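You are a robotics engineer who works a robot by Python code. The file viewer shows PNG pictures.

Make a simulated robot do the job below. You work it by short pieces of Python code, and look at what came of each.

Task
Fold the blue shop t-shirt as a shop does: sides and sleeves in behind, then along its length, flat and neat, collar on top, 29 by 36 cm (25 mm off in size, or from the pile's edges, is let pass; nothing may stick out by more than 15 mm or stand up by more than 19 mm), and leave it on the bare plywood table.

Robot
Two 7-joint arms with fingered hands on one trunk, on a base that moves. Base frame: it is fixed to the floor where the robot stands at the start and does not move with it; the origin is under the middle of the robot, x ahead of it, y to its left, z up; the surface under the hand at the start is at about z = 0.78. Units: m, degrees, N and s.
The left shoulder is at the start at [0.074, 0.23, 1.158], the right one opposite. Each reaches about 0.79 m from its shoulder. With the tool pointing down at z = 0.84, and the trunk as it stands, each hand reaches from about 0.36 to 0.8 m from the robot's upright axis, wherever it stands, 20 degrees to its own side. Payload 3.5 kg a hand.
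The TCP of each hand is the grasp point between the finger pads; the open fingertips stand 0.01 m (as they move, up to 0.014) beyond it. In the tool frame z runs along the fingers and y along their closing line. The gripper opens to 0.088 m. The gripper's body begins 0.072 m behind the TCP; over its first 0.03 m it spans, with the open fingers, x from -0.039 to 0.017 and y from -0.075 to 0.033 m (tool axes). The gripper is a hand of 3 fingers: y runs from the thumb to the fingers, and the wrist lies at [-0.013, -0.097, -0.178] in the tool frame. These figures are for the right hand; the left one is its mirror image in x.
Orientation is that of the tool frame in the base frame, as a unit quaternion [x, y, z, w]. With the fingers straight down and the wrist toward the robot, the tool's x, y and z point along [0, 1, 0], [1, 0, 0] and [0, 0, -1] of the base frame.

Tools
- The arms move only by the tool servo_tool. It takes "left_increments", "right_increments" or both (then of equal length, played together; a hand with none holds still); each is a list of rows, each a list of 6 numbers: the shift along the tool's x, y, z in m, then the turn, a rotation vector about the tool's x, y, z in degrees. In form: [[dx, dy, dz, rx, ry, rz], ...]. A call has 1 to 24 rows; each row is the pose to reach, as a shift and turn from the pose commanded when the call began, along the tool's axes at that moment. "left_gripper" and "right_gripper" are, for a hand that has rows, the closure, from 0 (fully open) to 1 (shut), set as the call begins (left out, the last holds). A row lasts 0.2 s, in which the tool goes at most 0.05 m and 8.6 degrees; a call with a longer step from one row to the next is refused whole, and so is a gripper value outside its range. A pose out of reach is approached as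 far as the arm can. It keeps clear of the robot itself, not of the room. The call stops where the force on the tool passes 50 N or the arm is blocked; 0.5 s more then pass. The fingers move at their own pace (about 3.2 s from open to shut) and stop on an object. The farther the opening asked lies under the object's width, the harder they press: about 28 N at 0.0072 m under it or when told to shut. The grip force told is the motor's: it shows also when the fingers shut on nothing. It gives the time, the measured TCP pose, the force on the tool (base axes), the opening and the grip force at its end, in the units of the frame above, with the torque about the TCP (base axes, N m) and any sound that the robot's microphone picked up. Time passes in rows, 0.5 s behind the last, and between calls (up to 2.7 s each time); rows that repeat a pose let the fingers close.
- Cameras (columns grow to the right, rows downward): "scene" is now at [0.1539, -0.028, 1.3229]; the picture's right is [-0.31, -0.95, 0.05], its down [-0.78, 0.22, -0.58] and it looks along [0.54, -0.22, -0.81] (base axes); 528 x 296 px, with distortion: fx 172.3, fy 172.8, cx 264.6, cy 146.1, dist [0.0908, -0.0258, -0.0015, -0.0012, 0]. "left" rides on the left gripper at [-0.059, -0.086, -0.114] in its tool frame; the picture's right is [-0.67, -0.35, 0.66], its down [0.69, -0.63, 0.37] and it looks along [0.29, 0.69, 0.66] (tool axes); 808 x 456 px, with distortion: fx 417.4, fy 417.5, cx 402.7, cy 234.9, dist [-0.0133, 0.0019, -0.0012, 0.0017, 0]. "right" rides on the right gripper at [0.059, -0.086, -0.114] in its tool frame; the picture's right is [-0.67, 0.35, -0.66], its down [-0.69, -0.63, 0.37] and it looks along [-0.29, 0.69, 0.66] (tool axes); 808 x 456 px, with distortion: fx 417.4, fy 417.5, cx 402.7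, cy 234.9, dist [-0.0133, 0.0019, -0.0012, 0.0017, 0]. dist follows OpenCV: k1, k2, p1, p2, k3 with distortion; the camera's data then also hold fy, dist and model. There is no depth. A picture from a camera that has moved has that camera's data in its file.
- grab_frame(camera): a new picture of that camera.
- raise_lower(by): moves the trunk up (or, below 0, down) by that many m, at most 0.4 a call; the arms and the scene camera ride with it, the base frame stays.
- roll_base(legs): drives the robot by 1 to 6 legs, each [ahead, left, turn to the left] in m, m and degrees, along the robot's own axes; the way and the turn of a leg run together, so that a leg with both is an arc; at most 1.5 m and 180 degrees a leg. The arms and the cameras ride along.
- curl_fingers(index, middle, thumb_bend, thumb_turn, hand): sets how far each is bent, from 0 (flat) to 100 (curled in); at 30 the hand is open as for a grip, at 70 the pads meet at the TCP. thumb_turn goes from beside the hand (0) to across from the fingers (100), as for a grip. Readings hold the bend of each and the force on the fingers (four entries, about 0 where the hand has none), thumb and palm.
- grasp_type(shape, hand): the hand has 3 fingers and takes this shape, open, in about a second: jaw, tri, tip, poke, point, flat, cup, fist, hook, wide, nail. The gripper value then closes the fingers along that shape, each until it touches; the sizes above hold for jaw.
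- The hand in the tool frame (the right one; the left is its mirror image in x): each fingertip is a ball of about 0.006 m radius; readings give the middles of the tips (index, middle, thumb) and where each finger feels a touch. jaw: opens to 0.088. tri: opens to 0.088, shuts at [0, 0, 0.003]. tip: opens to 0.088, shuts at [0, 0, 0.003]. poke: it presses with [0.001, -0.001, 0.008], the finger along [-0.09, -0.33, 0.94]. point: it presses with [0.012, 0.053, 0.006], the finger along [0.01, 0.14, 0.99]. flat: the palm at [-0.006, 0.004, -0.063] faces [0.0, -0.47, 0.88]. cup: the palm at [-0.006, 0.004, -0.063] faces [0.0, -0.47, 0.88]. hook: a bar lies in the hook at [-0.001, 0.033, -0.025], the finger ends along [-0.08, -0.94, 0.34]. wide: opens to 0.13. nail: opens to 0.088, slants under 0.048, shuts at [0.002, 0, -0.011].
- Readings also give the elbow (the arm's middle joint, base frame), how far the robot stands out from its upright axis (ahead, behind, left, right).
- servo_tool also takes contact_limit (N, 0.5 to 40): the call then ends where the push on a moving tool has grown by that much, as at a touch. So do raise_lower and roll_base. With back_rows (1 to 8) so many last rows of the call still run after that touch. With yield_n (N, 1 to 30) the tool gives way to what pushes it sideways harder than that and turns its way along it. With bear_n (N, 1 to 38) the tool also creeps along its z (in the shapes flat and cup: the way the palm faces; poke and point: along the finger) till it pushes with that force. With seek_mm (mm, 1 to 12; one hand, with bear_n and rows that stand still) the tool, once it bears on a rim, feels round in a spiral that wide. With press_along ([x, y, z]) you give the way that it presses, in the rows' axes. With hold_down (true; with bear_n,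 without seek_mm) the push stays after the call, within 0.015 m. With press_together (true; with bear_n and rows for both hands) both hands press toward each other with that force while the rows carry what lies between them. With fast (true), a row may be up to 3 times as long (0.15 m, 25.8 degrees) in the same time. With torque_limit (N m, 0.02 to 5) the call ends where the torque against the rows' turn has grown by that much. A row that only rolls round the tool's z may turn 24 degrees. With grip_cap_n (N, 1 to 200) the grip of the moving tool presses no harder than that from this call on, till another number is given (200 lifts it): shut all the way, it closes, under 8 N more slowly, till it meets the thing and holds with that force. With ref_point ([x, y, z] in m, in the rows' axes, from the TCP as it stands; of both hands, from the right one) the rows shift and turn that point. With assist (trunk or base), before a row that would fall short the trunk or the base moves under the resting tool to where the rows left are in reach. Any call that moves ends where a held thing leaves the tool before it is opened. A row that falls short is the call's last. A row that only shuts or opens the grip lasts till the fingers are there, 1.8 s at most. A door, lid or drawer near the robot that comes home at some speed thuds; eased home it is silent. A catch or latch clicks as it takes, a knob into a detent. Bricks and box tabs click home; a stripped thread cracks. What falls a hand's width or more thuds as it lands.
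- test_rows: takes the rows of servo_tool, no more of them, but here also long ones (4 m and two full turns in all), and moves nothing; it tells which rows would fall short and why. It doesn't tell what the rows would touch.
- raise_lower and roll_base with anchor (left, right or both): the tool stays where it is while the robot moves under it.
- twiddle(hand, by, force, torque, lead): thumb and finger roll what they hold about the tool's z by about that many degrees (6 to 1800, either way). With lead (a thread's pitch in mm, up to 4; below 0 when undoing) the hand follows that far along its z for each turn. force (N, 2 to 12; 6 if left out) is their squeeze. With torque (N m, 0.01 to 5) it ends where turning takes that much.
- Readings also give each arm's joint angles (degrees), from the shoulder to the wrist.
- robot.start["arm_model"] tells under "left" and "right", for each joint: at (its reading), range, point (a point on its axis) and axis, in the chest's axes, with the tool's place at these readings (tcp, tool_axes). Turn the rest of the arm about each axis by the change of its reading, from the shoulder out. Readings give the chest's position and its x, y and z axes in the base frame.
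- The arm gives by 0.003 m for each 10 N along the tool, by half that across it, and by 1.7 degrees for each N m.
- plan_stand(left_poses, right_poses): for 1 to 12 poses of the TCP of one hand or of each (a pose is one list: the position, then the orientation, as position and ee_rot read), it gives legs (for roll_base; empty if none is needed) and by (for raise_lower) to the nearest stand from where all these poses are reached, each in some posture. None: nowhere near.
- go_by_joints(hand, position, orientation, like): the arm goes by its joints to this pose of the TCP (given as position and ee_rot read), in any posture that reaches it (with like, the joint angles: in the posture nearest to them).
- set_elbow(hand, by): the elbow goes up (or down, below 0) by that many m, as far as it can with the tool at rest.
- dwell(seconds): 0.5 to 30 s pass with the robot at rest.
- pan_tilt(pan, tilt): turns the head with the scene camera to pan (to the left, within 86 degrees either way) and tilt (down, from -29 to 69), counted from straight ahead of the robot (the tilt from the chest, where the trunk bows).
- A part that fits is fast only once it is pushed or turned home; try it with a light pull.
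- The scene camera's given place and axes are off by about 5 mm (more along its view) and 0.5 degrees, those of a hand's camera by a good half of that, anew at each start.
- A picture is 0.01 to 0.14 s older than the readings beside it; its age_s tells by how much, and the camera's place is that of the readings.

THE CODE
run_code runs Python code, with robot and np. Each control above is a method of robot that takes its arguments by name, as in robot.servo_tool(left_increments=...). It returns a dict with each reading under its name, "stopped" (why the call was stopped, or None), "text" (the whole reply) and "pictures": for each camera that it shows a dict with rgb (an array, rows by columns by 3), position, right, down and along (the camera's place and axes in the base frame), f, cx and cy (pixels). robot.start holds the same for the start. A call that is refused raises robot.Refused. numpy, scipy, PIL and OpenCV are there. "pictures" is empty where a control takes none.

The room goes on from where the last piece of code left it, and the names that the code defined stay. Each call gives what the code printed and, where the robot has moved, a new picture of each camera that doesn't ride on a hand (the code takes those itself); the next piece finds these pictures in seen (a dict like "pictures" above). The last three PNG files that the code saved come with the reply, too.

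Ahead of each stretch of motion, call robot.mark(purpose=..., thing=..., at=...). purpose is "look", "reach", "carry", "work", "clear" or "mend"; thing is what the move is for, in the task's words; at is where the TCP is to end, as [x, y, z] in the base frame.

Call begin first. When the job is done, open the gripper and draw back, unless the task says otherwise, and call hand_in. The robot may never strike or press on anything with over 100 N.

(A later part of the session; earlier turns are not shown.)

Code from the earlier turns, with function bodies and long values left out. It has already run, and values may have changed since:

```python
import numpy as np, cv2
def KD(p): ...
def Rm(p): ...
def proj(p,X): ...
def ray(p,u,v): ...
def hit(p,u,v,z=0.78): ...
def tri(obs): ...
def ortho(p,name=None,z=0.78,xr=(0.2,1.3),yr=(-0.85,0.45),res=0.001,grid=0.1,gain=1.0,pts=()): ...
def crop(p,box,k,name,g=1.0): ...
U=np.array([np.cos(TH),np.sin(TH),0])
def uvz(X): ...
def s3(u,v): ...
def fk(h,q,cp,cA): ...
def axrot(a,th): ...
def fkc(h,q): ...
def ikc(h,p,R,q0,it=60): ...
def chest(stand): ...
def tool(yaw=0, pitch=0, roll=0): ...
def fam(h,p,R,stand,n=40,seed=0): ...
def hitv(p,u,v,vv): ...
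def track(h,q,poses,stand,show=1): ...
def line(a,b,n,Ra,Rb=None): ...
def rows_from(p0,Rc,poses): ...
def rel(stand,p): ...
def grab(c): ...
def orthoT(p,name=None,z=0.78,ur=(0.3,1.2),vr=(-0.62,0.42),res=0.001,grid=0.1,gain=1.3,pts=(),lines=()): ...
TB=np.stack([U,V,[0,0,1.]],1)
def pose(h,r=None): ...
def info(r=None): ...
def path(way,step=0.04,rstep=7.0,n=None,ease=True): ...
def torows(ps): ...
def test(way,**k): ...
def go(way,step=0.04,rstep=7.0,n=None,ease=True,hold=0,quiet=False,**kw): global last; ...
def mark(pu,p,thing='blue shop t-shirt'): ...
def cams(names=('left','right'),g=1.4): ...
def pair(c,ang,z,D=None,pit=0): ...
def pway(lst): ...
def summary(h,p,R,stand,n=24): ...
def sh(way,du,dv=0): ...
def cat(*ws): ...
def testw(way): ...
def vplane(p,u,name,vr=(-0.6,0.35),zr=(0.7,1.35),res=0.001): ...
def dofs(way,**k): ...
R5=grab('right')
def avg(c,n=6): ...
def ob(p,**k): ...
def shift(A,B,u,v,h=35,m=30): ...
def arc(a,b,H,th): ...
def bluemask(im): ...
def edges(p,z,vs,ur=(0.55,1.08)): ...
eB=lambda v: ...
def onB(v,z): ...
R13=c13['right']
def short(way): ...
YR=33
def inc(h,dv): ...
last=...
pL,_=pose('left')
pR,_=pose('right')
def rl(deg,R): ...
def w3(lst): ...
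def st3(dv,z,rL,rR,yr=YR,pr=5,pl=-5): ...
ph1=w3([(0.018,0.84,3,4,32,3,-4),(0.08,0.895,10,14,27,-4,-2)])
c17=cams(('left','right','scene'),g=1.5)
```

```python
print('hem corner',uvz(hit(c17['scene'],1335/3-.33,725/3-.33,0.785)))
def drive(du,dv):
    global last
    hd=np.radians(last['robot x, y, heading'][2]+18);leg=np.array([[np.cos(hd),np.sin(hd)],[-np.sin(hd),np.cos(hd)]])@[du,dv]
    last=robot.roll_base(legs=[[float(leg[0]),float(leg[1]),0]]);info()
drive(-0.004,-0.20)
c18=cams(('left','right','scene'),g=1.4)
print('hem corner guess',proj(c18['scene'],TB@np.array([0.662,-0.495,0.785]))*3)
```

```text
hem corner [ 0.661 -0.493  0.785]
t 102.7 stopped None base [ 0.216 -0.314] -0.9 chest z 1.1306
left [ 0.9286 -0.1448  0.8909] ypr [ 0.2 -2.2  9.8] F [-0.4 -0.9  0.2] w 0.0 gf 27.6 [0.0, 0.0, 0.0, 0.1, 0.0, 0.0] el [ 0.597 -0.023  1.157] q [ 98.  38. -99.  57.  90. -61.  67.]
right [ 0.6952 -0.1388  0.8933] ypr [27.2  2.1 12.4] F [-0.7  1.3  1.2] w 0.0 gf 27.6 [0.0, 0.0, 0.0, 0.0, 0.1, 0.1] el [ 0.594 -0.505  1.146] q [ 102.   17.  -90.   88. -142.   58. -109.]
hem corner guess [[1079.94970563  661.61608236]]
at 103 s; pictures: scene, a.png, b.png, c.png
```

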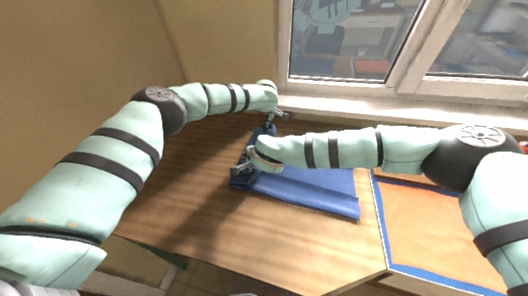

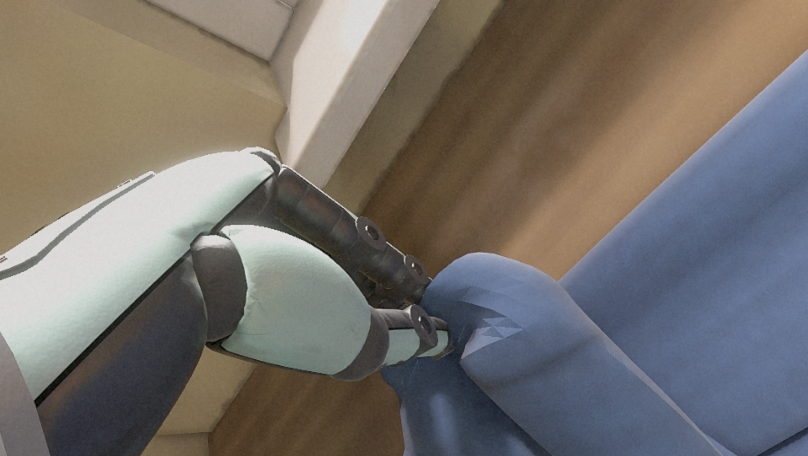

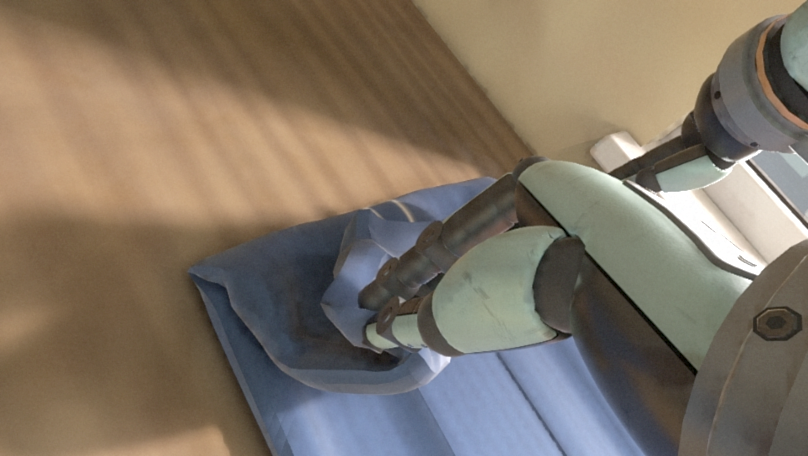

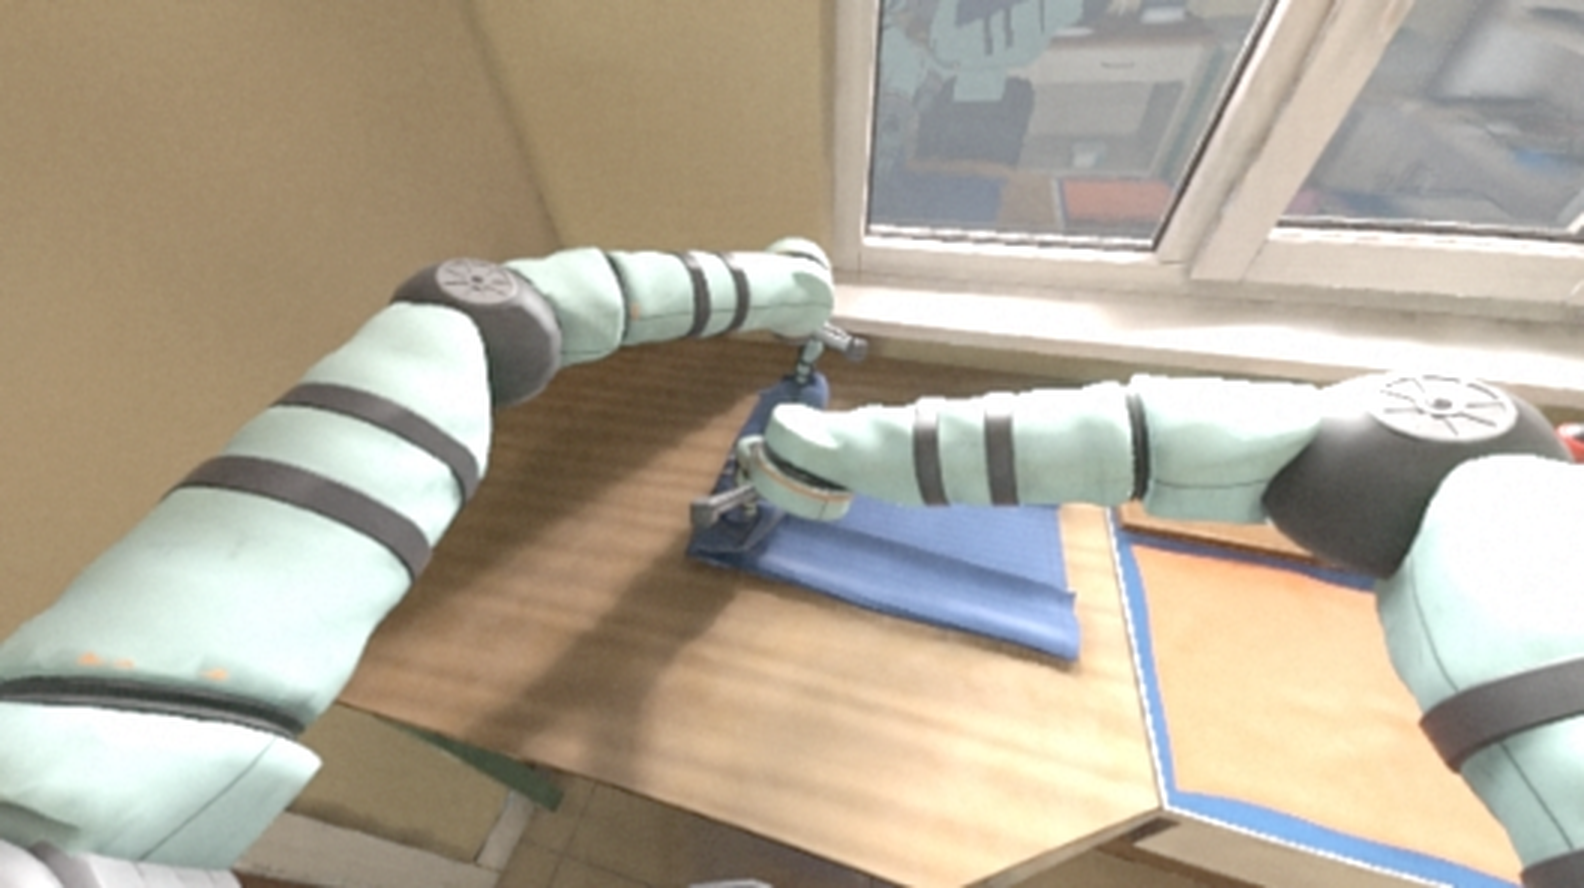

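```python
drive(-0.003,-0.20)
c19=cams(('left','right','scene'),g=1.3)
print('hem corner guess',proj(c19['scene'],TB@np.array([0.662,-0.495,0.785]))*3)
```

```text
t 105.1 stopped None base [ 0.213 -0.512] -0.5 chest z 1.1306
left [ 0.9256 -0.3441  0.8913] ypr [ 0.3 -2.2  9.8] F [ 0.2 -0.9 -0.9] w 0.0 gf 27.9 [0.0, 0.1, 0.0, 0.1, 0.1, 0.1] el [ 0.594 -0.221  1.157] q [ 98.  38. -99.  57.  90. -61.  67.]
right [ 0.6922 -0.3383  0.8935] ypr [27.3  2.2 12.5] F [-0.5  1.5  0. ] w 0.0 gf 28.1 [0.0, 0.0, 0.1, 0.0, 0.0, 0.0] el [ 0.591 -0.704  1.146] q [ 102.   17.  -90.   88. -142.   58. -109.]
hem corner guess [[881.28359396 613.49626738]]
at 105 s; pictures: scene, a.png, b.png, c.png
```

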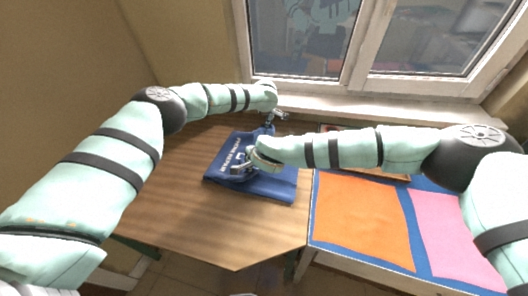

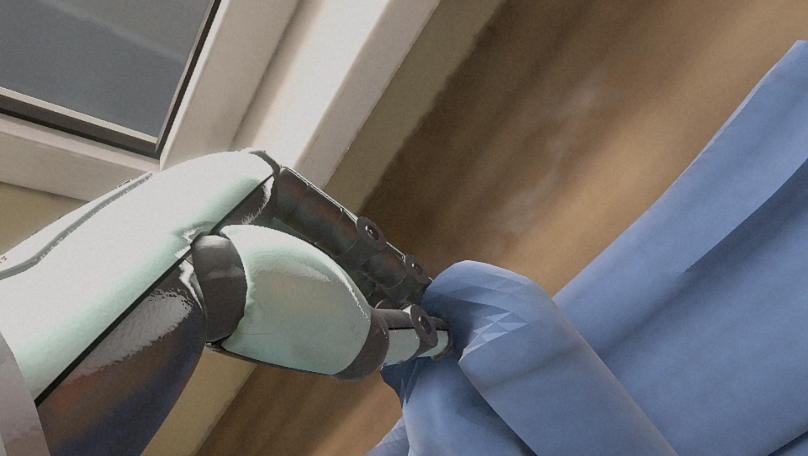

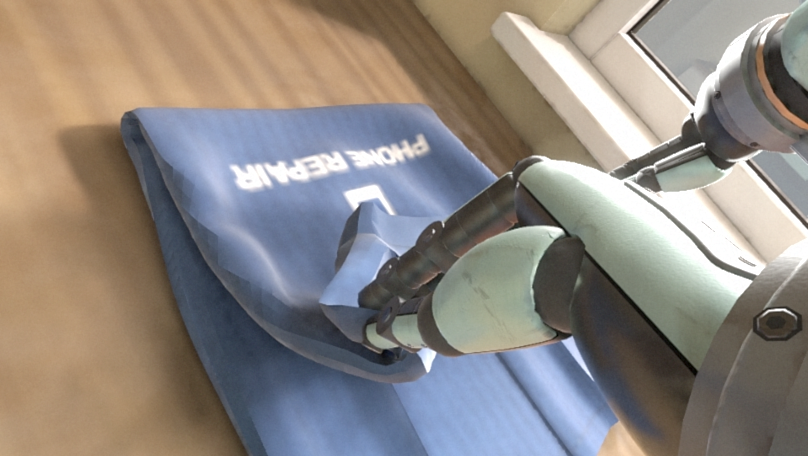

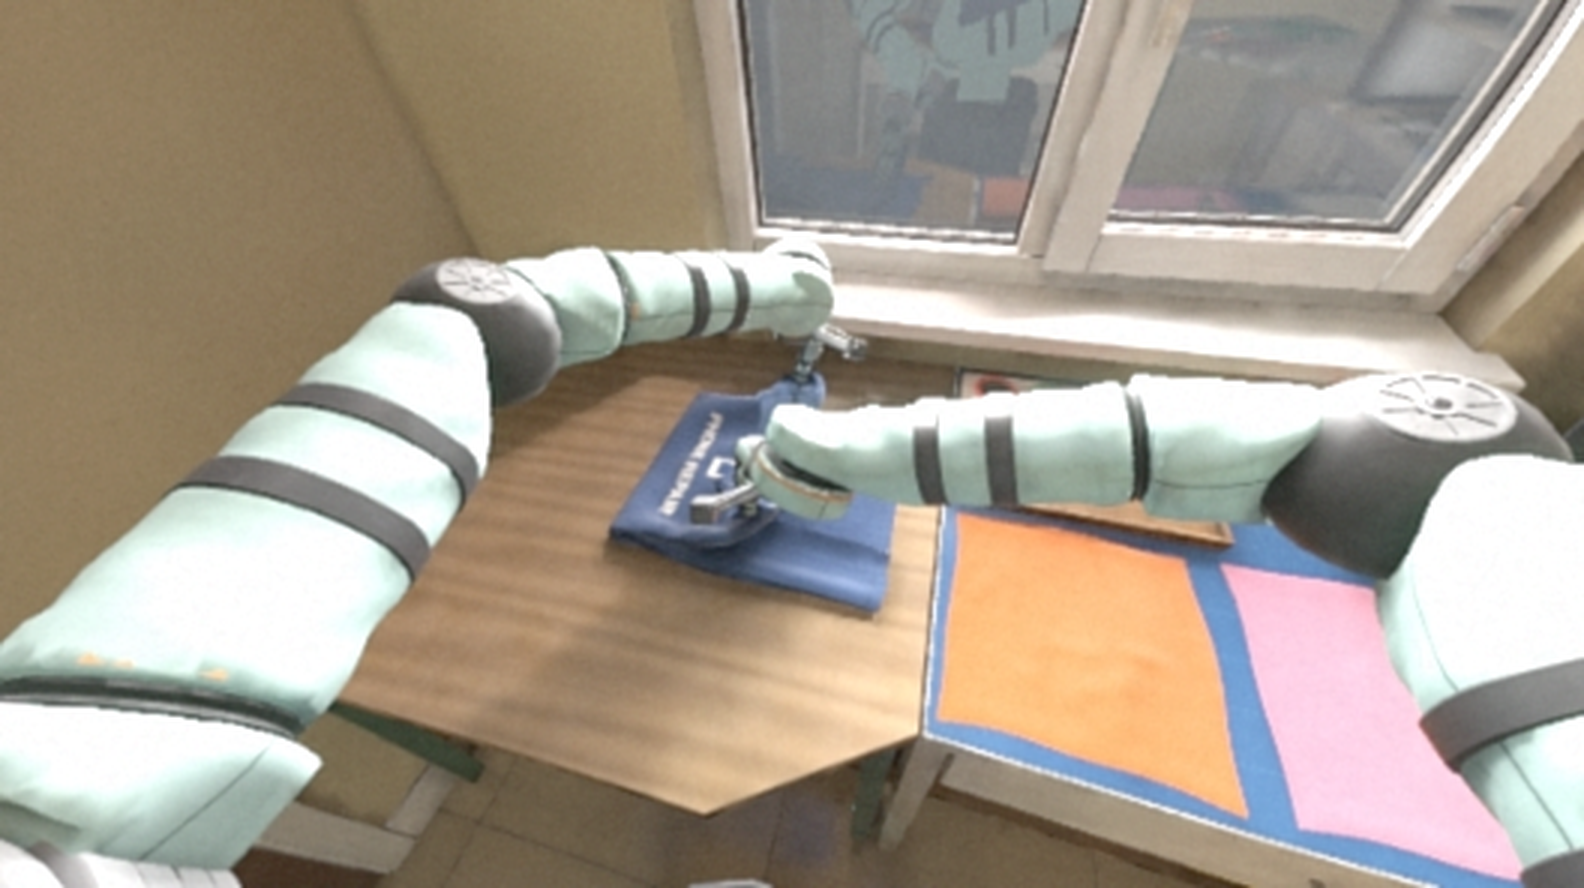

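```python
S19=avg('scene');R19=avg('right',3);L19=avg('left',3)
def sp(u,v): return (S19,u/3-.33,v/3-.33)
for n,a,b in (('near crease',(611,532),(123,118)),('far crease',(698,393),(423,104))):
    X,e=tri([sp(*a),(R19,*b)]);print(n,uvz(X),np.round(e,4))
print('hem near',uvz(hit(*sp(876,613),0.786)),'hem far',uvz(hit(L19,797,41,0.794)))
for z in (0.79,0.80,0.81): print(z,[uvz(hit(R19,*q,z))[:2] for q in((123,118),(135,108),(270,108),(423,104))])
orthoT(S19,'a.png',z=0.79,ur=(0.55,1.05),vr=(-0.6,-0.05),res=0.0005,grid=0.05)
orthoT(R19,'b.png',z=0.80,ur=(0.55,1.05),vr=(-0.6,-0.05),res=0.0005,grid=0.05)
crop(R19,(90,70,490,420),3,'c.png',1.2)
```

```text
near crease [ 0.672 -0.168  0.822] [0.0024 0.0024]
far crease [ 0.978 -0.147  0.786] [0.0017 0.0017]
hem near [ 0.662 -0.488  0.786] hem far [ 0.945 -0.495  0.794]
0.79 [array([ 0.682, -0.141]), array([ 0.692, -0.133]), array([ 0.786, -0.141]), array([ 0.97 , -0.149])]
0.8 [array([ 0.679, -0.15 ]), array([ 0.688, -0.143]), array([ 0.777, -0.15 ]), array([ 0.953, -0.158])]
0.81 [array([ 0.675, -0.159]), array([ 0.684, -0.152]), array([ 0.769, -0.159]), array([ 0.937, -0.167])]
at 105 s; pictures: a.png, b.png, c.png
```

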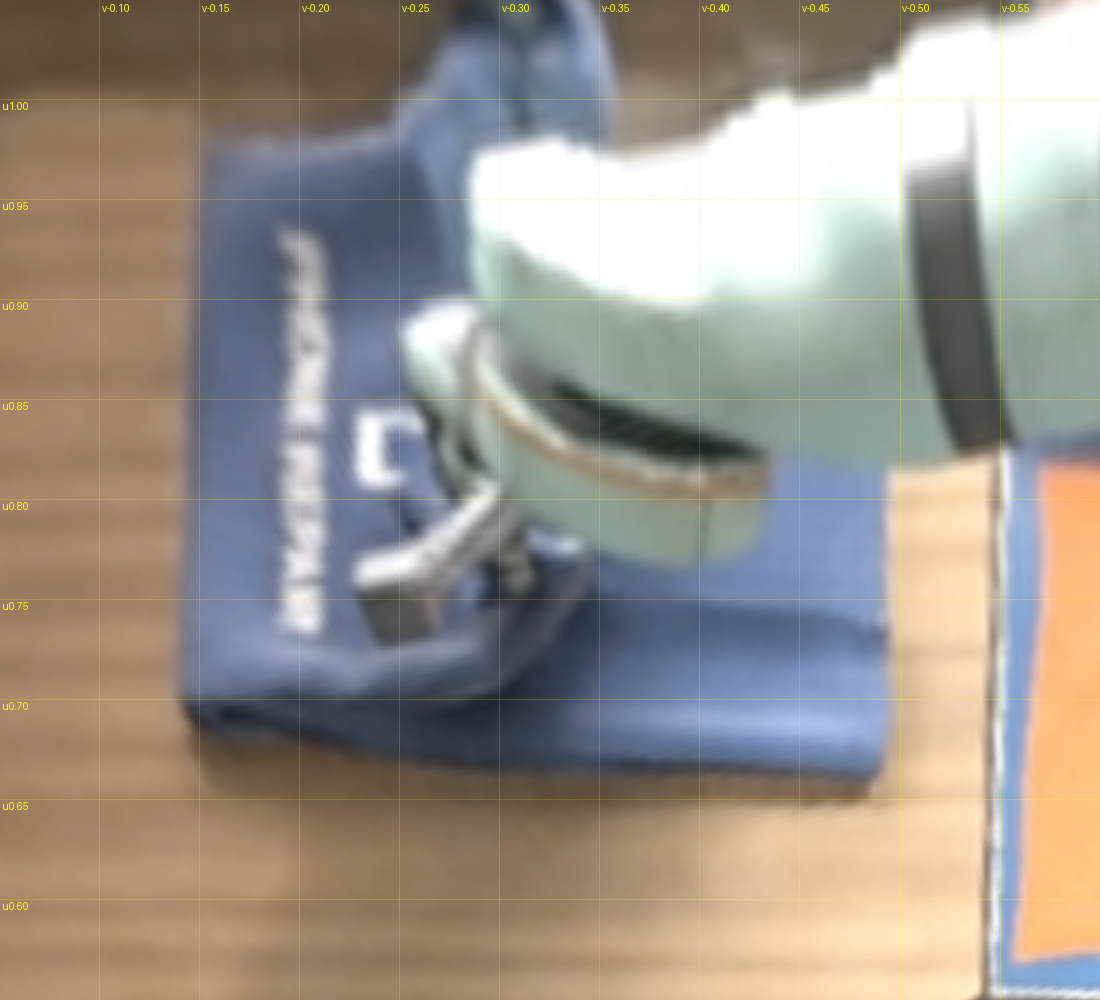

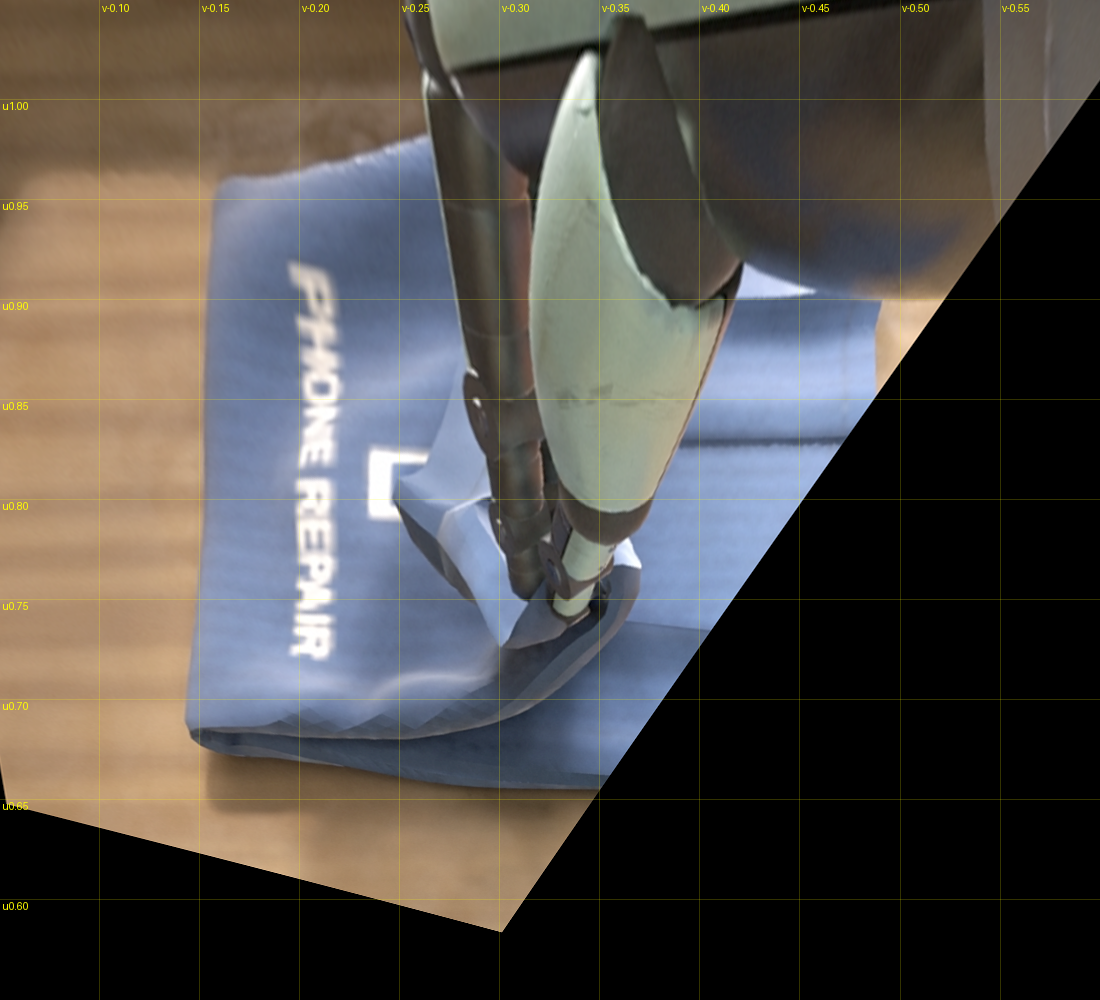

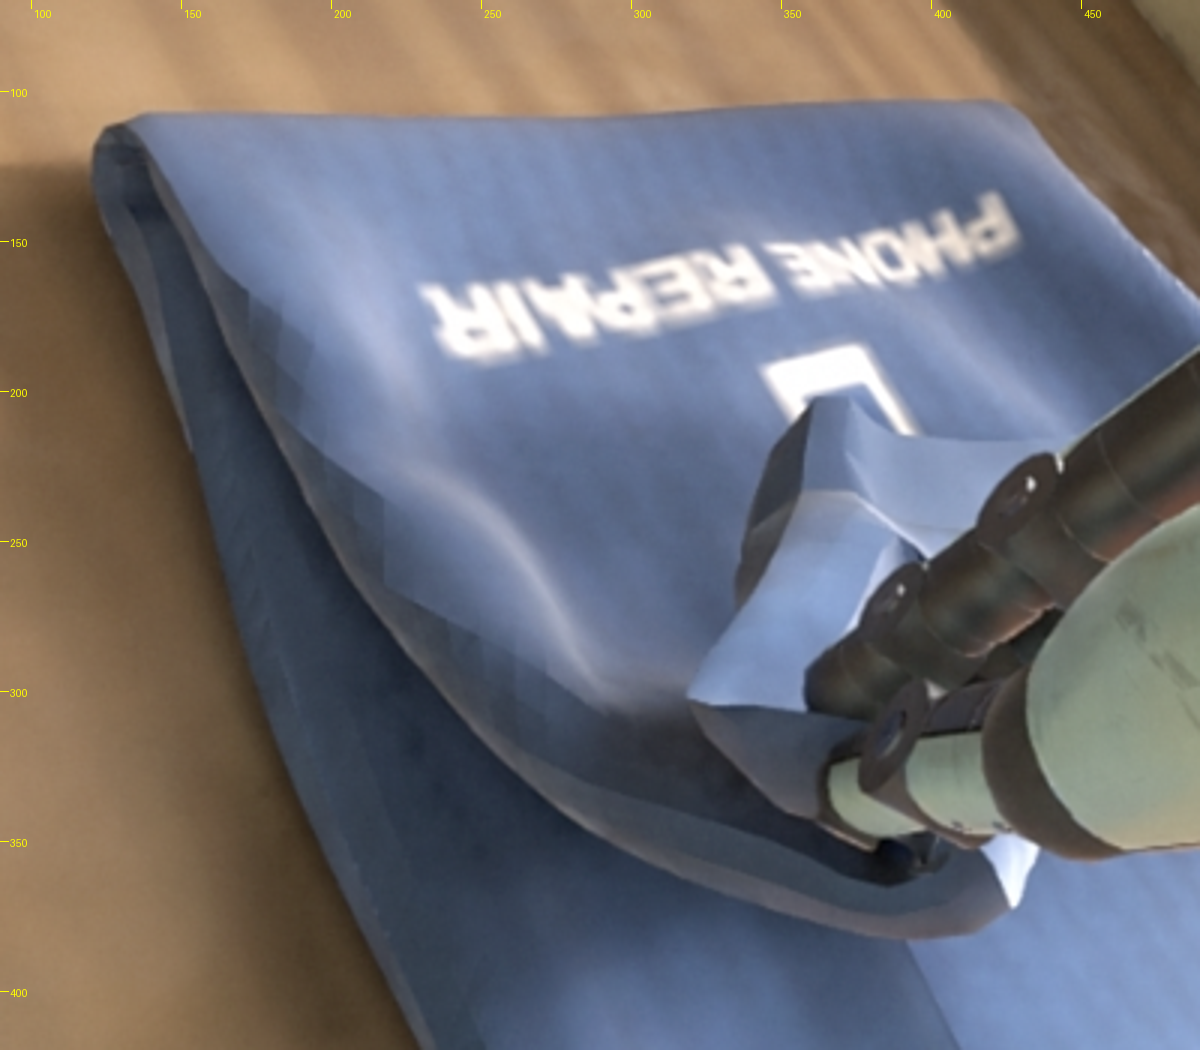

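```python
cL,_=pose('left');cR,_=pose('right')
def fin3(rL,pl,rR,yr,pr,v=-0.385,z=0.848):
    return {'left':[((0.921,(cL[1]+v+0.003)/2-0.004,0.876),rl((10+rL)/2,tool(0,(pl-2)/2))),((0.918,v+0.003,z),rl(rL,tool(0,pl)))],
            'right':[((0.687,(cR[1]+v)/2-0.004,0.876),rl((14+rR)/2,tool((27+yr)/2,(pr-4)/2))),((0.683,v,z),rl(rR,tool(yr,pr)))]}
for rL,pl in ((35,5),(45,12),(55,18),(55,10),(65,20)):
    print('L',rL,pl,short(fin3(rL,pl,35,22,-12))[:200])
for rR,yr,pr in ((45,22,-15),(45,22,-25),(55,22,-25),(55,10,-25),(55,30,-30),(65,20,-30),(65,10,-35)):
    print('R',rR,yr,pr,short(fin3(35,5,rR,yr,pr))[:200])
```

```text
L 35 5 every row is in reach
L 45 12 every row is in reach
L 55 18 every row is in reach
L 55 10 every row is in reach
L 65 20 every row is in reach
R 45 22 -15 every row is in reach
R 45 22 -25 every row is in reach
R 55 22 -25 every row is in reach
R 55 10 -25 every row is in reach
R 55 30 -30 every row is in reach
R 65 20 -30 every row is in reach
R 65 10 -35 every row is in reach
at 105 s; pictures: scene
```

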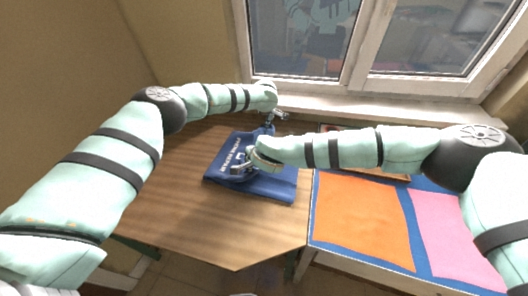

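```python
def parts(h,p,R):
    s=-1 if h=='left' else 1
    pts=dict(cam=[0.059*s,-0.086,-0.114],wrist=[-0.013*s,-0.097,-0.178],j6=[-0.013*s,-0.13,-0.222],knuck=[0.02*s,0.05,-0.06],knuck2=[-0.039*s,-0.02,-0.09],th=[0,-0.03,0.003],fi=[-0.009*s,0.03,0.003])
    return {k:(np.array(p)+R@np.array(v)).round(3).tolist() for k,v in pts.items()}
for rL,pl,rR,yr,pr in ((65,8,65,20,-25),(65,15,65,15,-25),(72,12,72,15,-25),(80,15,80,12,-25),(80,10,80,15,-35)):
    w=fin3(rL,pl,rR,yr,pr,v=-0.392,z=0.858)
    print(rL,pl,rR,yr,pr,short(w)[:250])
    for h in w: print('   ',h,parts(h,*w[h][-1]))
X,e=tri([(R13,1013/2,282/2),(R5,912/2,378/2)]);print(uvz(X),e)
```

```text
65 8 65 20 -25 every row is in reach
    left {'cam': [0.817, -0.505, 0.847], 'wrist': [0.797, -0.531, 0.939], 'j6': [0.758, -0.566, 0.955], 'knuck': [0.959, -0.458, 0.868], 'knuck2': [0.886, -0.451, 0.93], 'th': [0.889, -0.383, 0.855], 'fi': [0.948, -0.386, 0.867]}
    right {'cam': [0.635, -0.499, 0.958], 'wrist': [0.676, -0.582, 0.928], 'j6': [0.665, -0.633, 0.948], 'knuck': [0.743, -0.404, 0.911], 'knuck2': [0.715, -0.486, 0.869], 'th': [0.656, -0.405, 0.853], 'fi': [0.71, -0.378, 0.852]}
65 15 65 15 -25 every row is in reach
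    left {'cam': [0.805, -0.494, 0.842], 'wrist': [0.778, -0.517, 0.932], 'j6': [0.735, -0.547, 0.946], 'knuck': [0.951, -0.462, 0.87], 'knuck2': [0.875, -0.447, 0.928], 'th': [0.89, -0.379, 0.853], 'fi': [0.948, -0.39, 0.868]}
    right {'cam': [0.639, -0.498, 0.962], 'wrist': [0.674, -0.582, 0.929], 'j6': [0.663, -0.632, 0.949], 'knuck': [0.746, -0.406, 0.906], 'knuck2': [0.712, -0.487, 0.867], 'th': [0.656, -0.404, 0.856], 'fi': [0.71, -0.379, 0.85]}
72 12 72 15 -25 every row is in reach
    left {'cam': [0.81, -0.496, 0.831], 'wrist': [0.786, -0.531, 0.918], 'j6': [0.745, -0.566, 0.929], 'knuck': [0.954, -0.461, 0.86], 'knuck2': [0.88, -0.457, 0.921], 'th': [0.889, -0.38, 0.855], 'fi': [0.948, -0.389, 0.868]}
    right {'cam': [0.639, -0.51, 0.948], 'wrist': [0.674, -0.589, 0.905], 'j6': [0.663, -0.641, 0.919], 'knuck': [0.746, -0.412, 0.904], 'knuck2': [0.712, -0.488, 0.855], 'th': [0.656, -0.404, 0.854], 'fi': [0.71, -0.378, 0.851]}
80 15 80 12 -25 every row is in reach
    left {'cam': [0.805, -0.486, 0.815], 'wrist': [0.778, -0.531, 0.896], 'j6': [0.735, -0.565, 0.902], 'knuck': [0.951, -0.462, 0.851], 'knuck2': [0.875, -0.463, 0.911], 'th': [0.89, -0.378, 0.856], 'fi': [0.948, -0.392, 0.868]}
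    right {'cam': [0.642, -0.521, 0.933], 'wrist': [0.673, -0.594, 0.878], 'j6': [0.662, -0.647, 0.885], 'knuck': [0.748, -0.419, 0.898], 'knuck2': [0.711, -0.487, 0.84], 'th': [0.655, -0.403, 0.854], 'fi': [0.71, -0.377, 0.852]}
80 10 80 15 -35 left hand would fall short: row 2 (row 2: the arm is stretched; short by 0.01 m and 13.0 degrees
    left {'cam': [0.814, -0.495, 0.817], 'wrist': [0.792, -0.543, 0.898], 'j6': [0.751, -0.58, 0.905], 'knuck': [0.957, -0.459, 0.85], 'knuck2': [0.883, -0.466, 0.911], 'th': [0.889, -0.381, 0.857], 'fi': [0.948, -0.39, 0.867]}
    right {'cam': [0.663, -0.523, 0.938], 'wrist': [0.708, -0.592, 0.886], 'j6': [0.706, -0.646, 0.895], 'knuck': [0.751, -0.405, 0.9], 'knuck2': [0.727, -0.481, 0.845], 'th': [0.658, -0.408, 0.854], 'fi': [0.707, -0.373, 0.852]}
[ 0.903 -0.52   0.844] [0.00696885786211705, 0.006968857862117036]
at 105 s; pictures: scene
```

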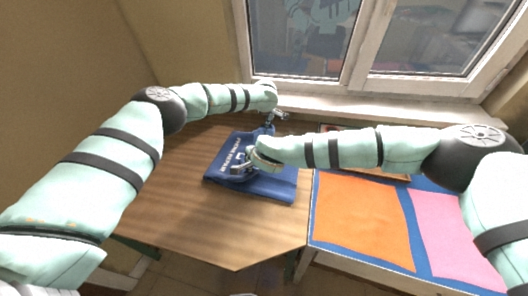

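```python
w=fin3(63,12,70,15,-25,v=-0.388,z=0.858)
mark('work',w['left'][-1][0])
dofs(w,step=0.02,rstep=5.5)
c20=cams(('left','right','scene'),g=1.2)
```

```text
t 108.8 stopped None base [ 0.213 -0.512] -0.5 chest z 1.1306
left [ 0.9183 -0.3854  0.8576] ypr [-10.9   5.4  63.6] F [1.5 1.  0.7] w 0.0 gf 28.2 [0.0, 0.1, 0.0, 0.0, 0.0, 0.0] el [ 0.581 -0.362  1.079] q [  94.    7. -118.   37.   68.  -87.   75.]
right [ 0.6831 -0.386   0.8573] ypr [28.8  4.2 65.4] F [-0.1  4.4  3.7] w 0.0 gf 28.1 [0.0, 0.1, 0.0, 0.1, 0.1, 0.1] el [ 0.578 -0.809  1.063] q [  82.   31.  -99.   85. -111.  -16.  -92.]
at 109 s; pictures: scene, a.png, b.png, c.png
```

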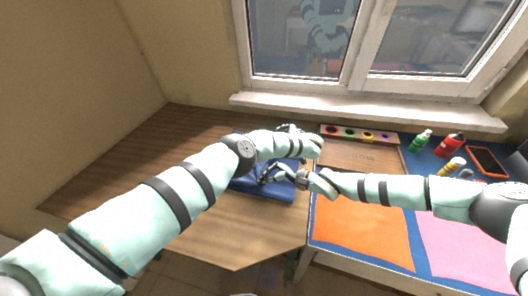

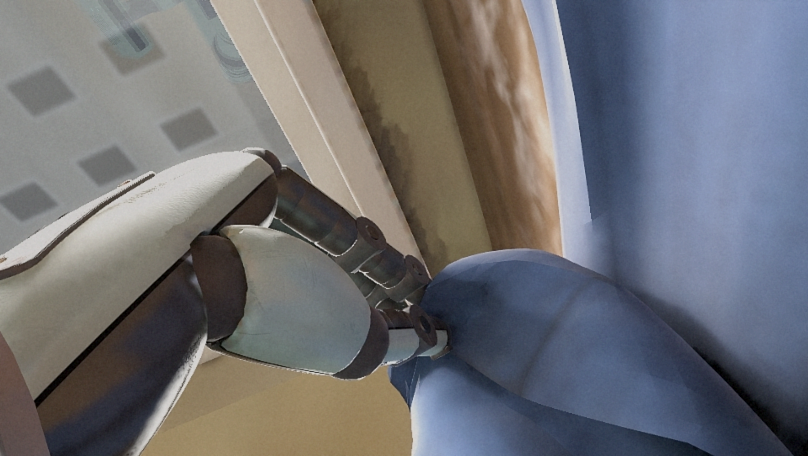

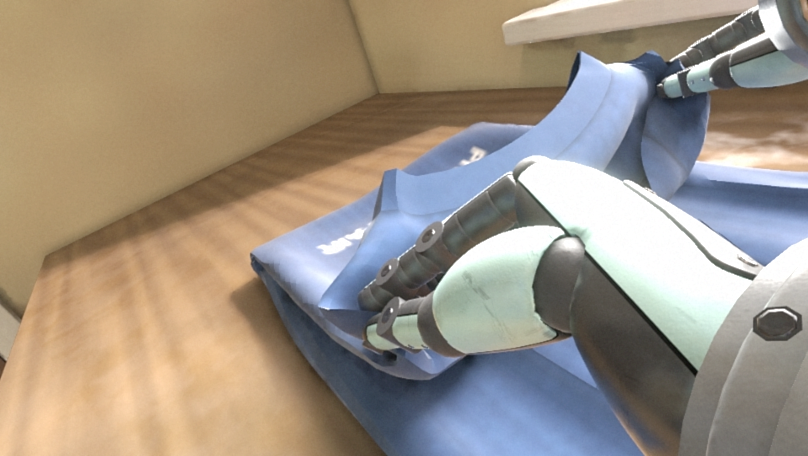

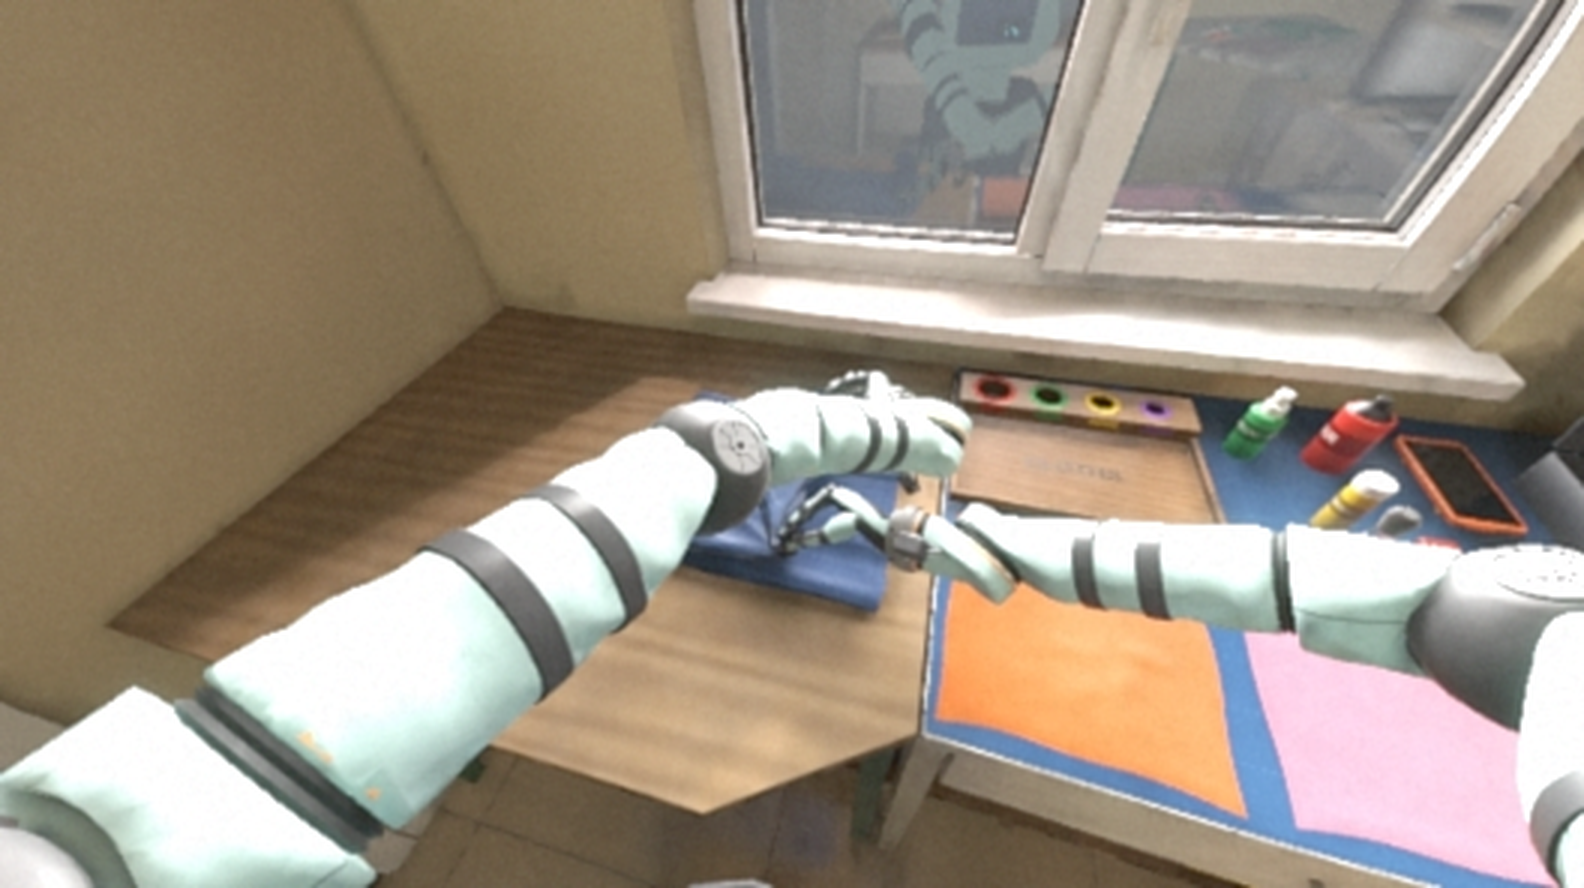

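```python
R20=avg('right',3)
def hitu(p,u,v,uu):
    r=ray(p,u,v);return p['position']+r*(uu-p['position']@U)/(r@U)
print('cam',uvz(R20['position']))
for n,q,uu in (('far collar',(582,52),0.878),('near collar',(390,171),0.725),('near corner',(319,306),0.675),('far corner',(652,52),0.925),('neck mid',(520,135),0.80),('far curl',(710,110),0.93),('far curl low',(675,197),0.88)):
    print(n,uvz(hitu(R20,*q,uu)))
for n,a,b in (('near crease',(251,256),(123,118)),('near crease top',(253,252),(135,108)),('far crease',(480,123),(423,104)),('R',(319,248),(230,165))):
    X,e=tri([(R20,*a),(R19,*b)]);print(n,uvz(X),np.round(e,4))
crop(R20,(220,20,760,440),3,'a.png',1.2)
```

```text
cam [ 0.641 -0.5    0.951]
far collar [ 0.878 -0.345  0.888]
near collar [ 0.725 -0.349  0.888]
near corner [ 0.675 -0.325  0.837]
far corner [ 0.925 -0.362  0.87 ]
neck mid [ 0.8   -0.357  0.871]
far curl [ 0.93  -0.393  0.83 ]
far curl low [ 0.88  -0.395  0.796]
near crease [ 0.678 -0.155  0.806] [0.0013 0.0013]
near crease top [ 0.683 -0.15   0.807] [0.0011 0.0011]
far crease [ 0.963 -0.155  0.798] [0.003 0.003]
R [ 0.724 -0.193  0.797] [0.0005 0.0005]
at 109 s; pictures: a.png
```

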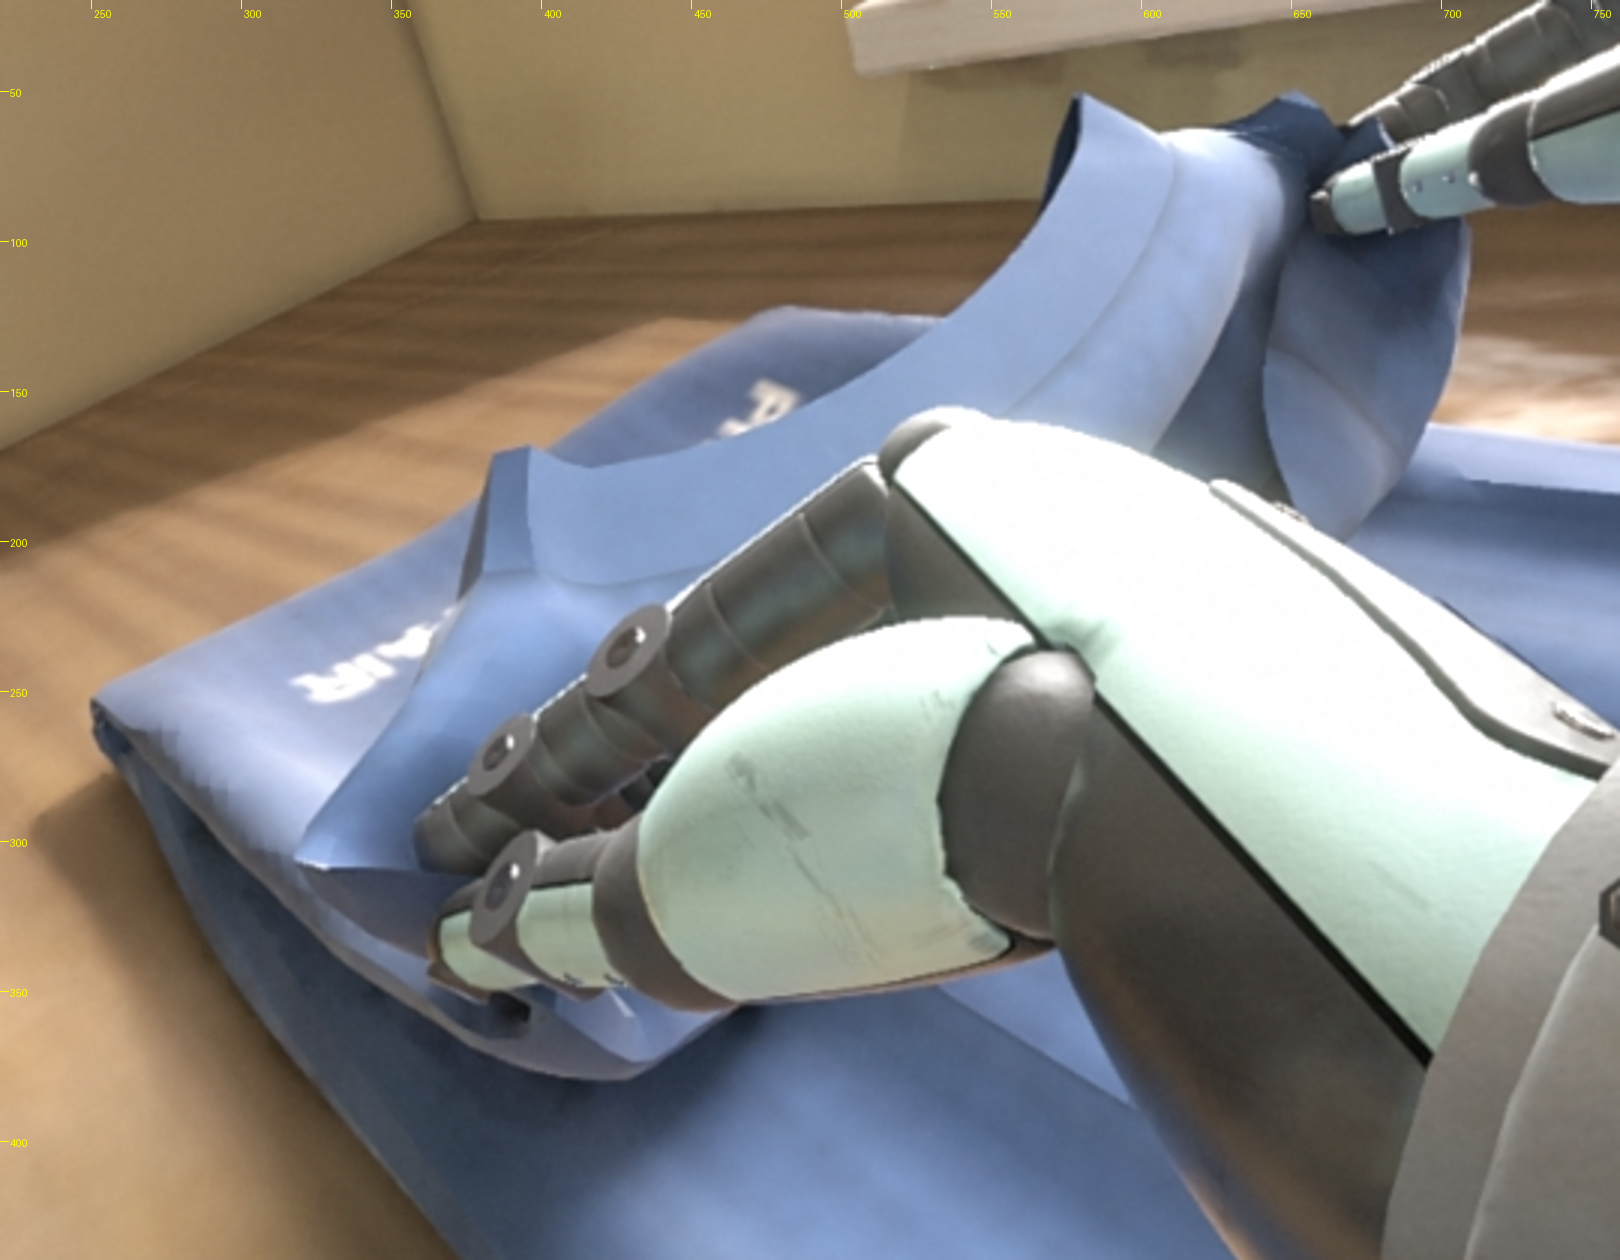

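```python
way={'left':[((0.916,-0.44,0.872),rl(52,tool(0,12))),((0.905,-0.50,0.915),rl(25,tool(0,12)))],
     'right':[((0.680,-0.445,0.872),rl(58,tool(15,-22))),((0.665,-0.52,0.915),rl(35,tool(15,-18)))]}
ps=path(way,step=0.035,rstep=7.5)
ps={h:[pose(h)]*3+v for h,v in ps.items()}
t=short(ps);print(t,len(ps['left']));assert 'every' in t
mark('clear',way['left'][-1][0])
last=robot.servo_tool(**torows(ps),left_gripper=0.65,right_gripper=0.65);info()
c21=cams(('left','right','scene'),g=1.2)
```

```text
every row is in reach 11
t 112.9 stopped None base [ 0.213 -0.512] -0.5 chest z 1.1301
left [ 0.905  -0.4981  0.9145] ypr [-4.9 10.6 25.5] F [ 0.2 -0.7  1.1] w 0.033 gf 0.1 [0.0, 0.0, 0.0, 0.0, 0.0, 0.0] el [ 0.592 -0.347  1.16 ] q [ 106.   15. -106.   53.   79.  -77.   90.]
right [ 0.6643 -0.5208  0.9157] ypr [22.3 -6.5 34.2] F [-0.5  2.9  2.4] w 0.0312 gf 0.0 [0.0, 0.0, 0.0, 0.0, 0.0, 0.0] el [ 0.546 -0.913  1.159] q [  92.   57.  -90.  117. -124.   36. -105.]
at 113 s; pictures: scene, a.png, b.png, c.png
```

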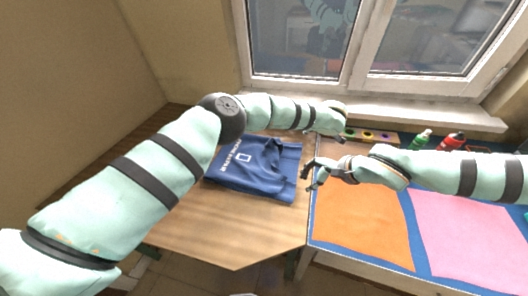

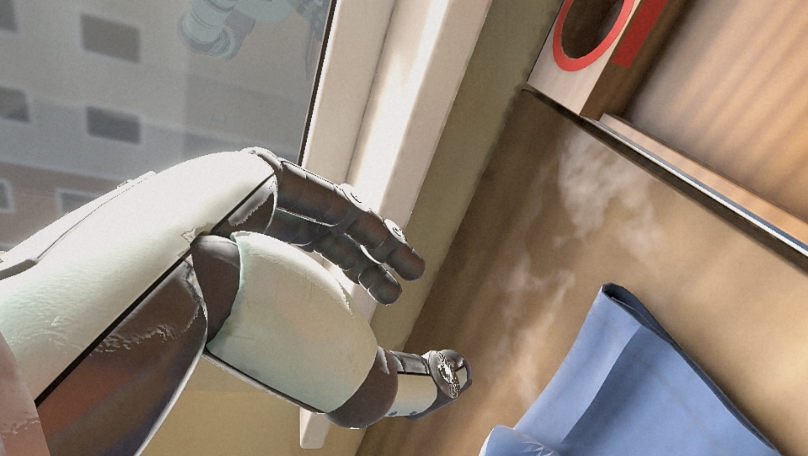

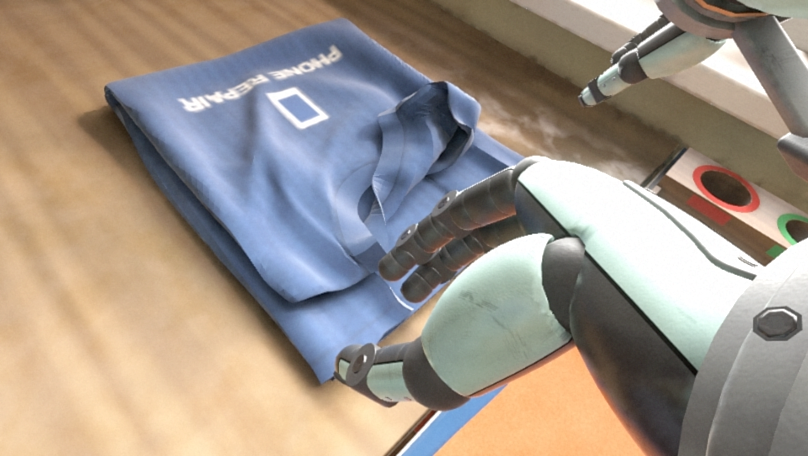

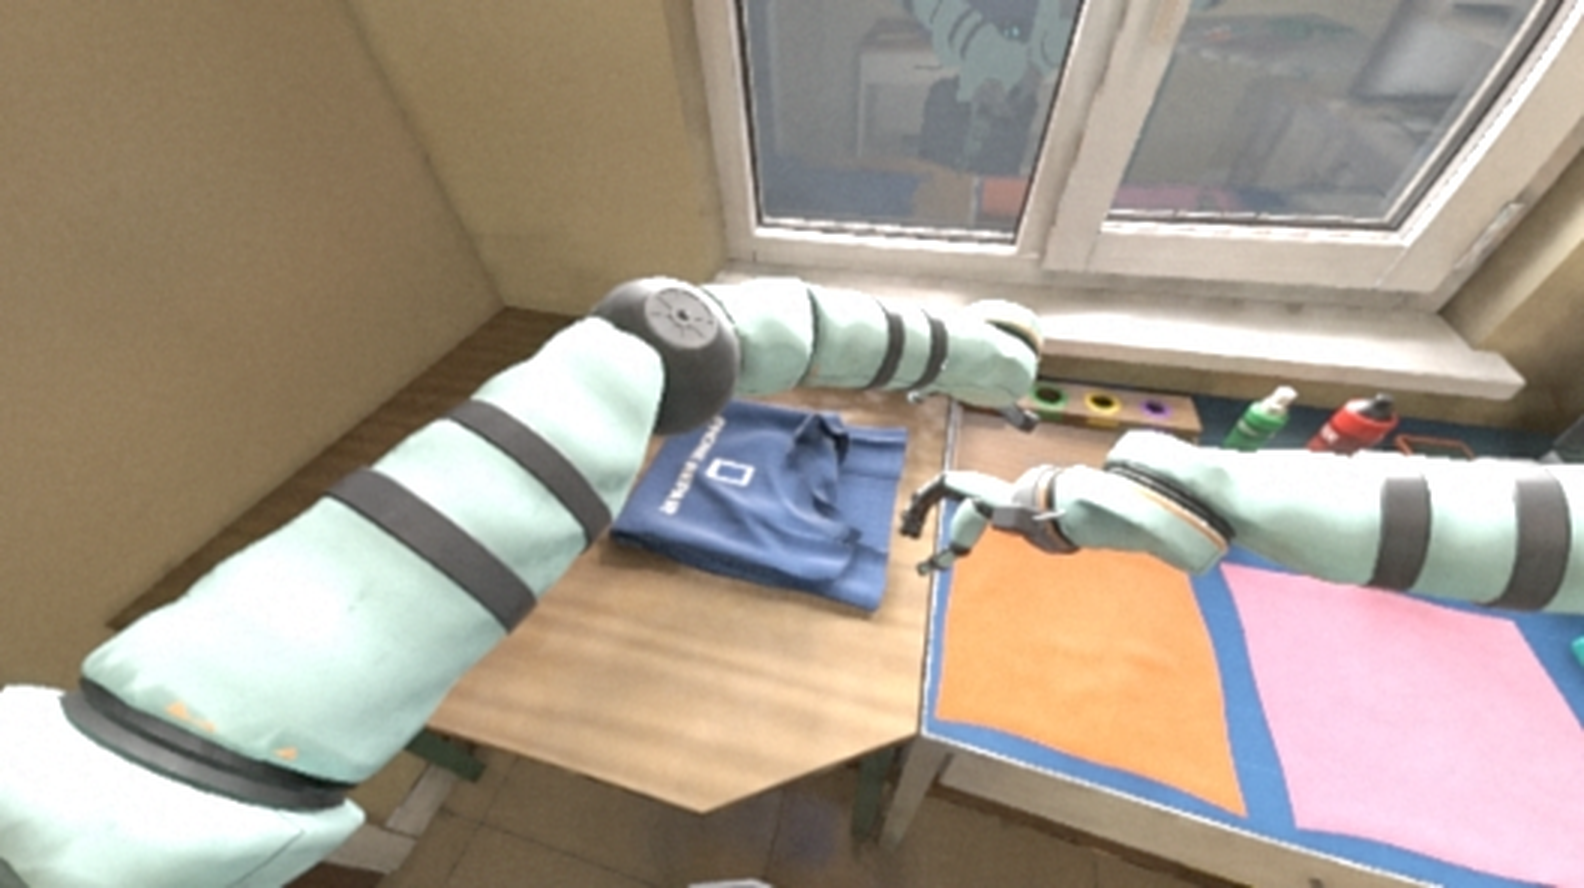

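```python
R21=avg('right',4);S21=avg('scene',8);L21=avg('left',3)
crop(R21,(240,40,560,330),4,'a.png',1.3)
crop(S21,(195,120,315,215),10,'b.png',1.4)
orthoT(R21,'c.png',z=0.80,ur=(0.6,1.05),vr=(-0.55,-0.1),res=0.0005,grid=0.05)
```

```text
at 113 s; pictures: a.png, b.png, c.png
```

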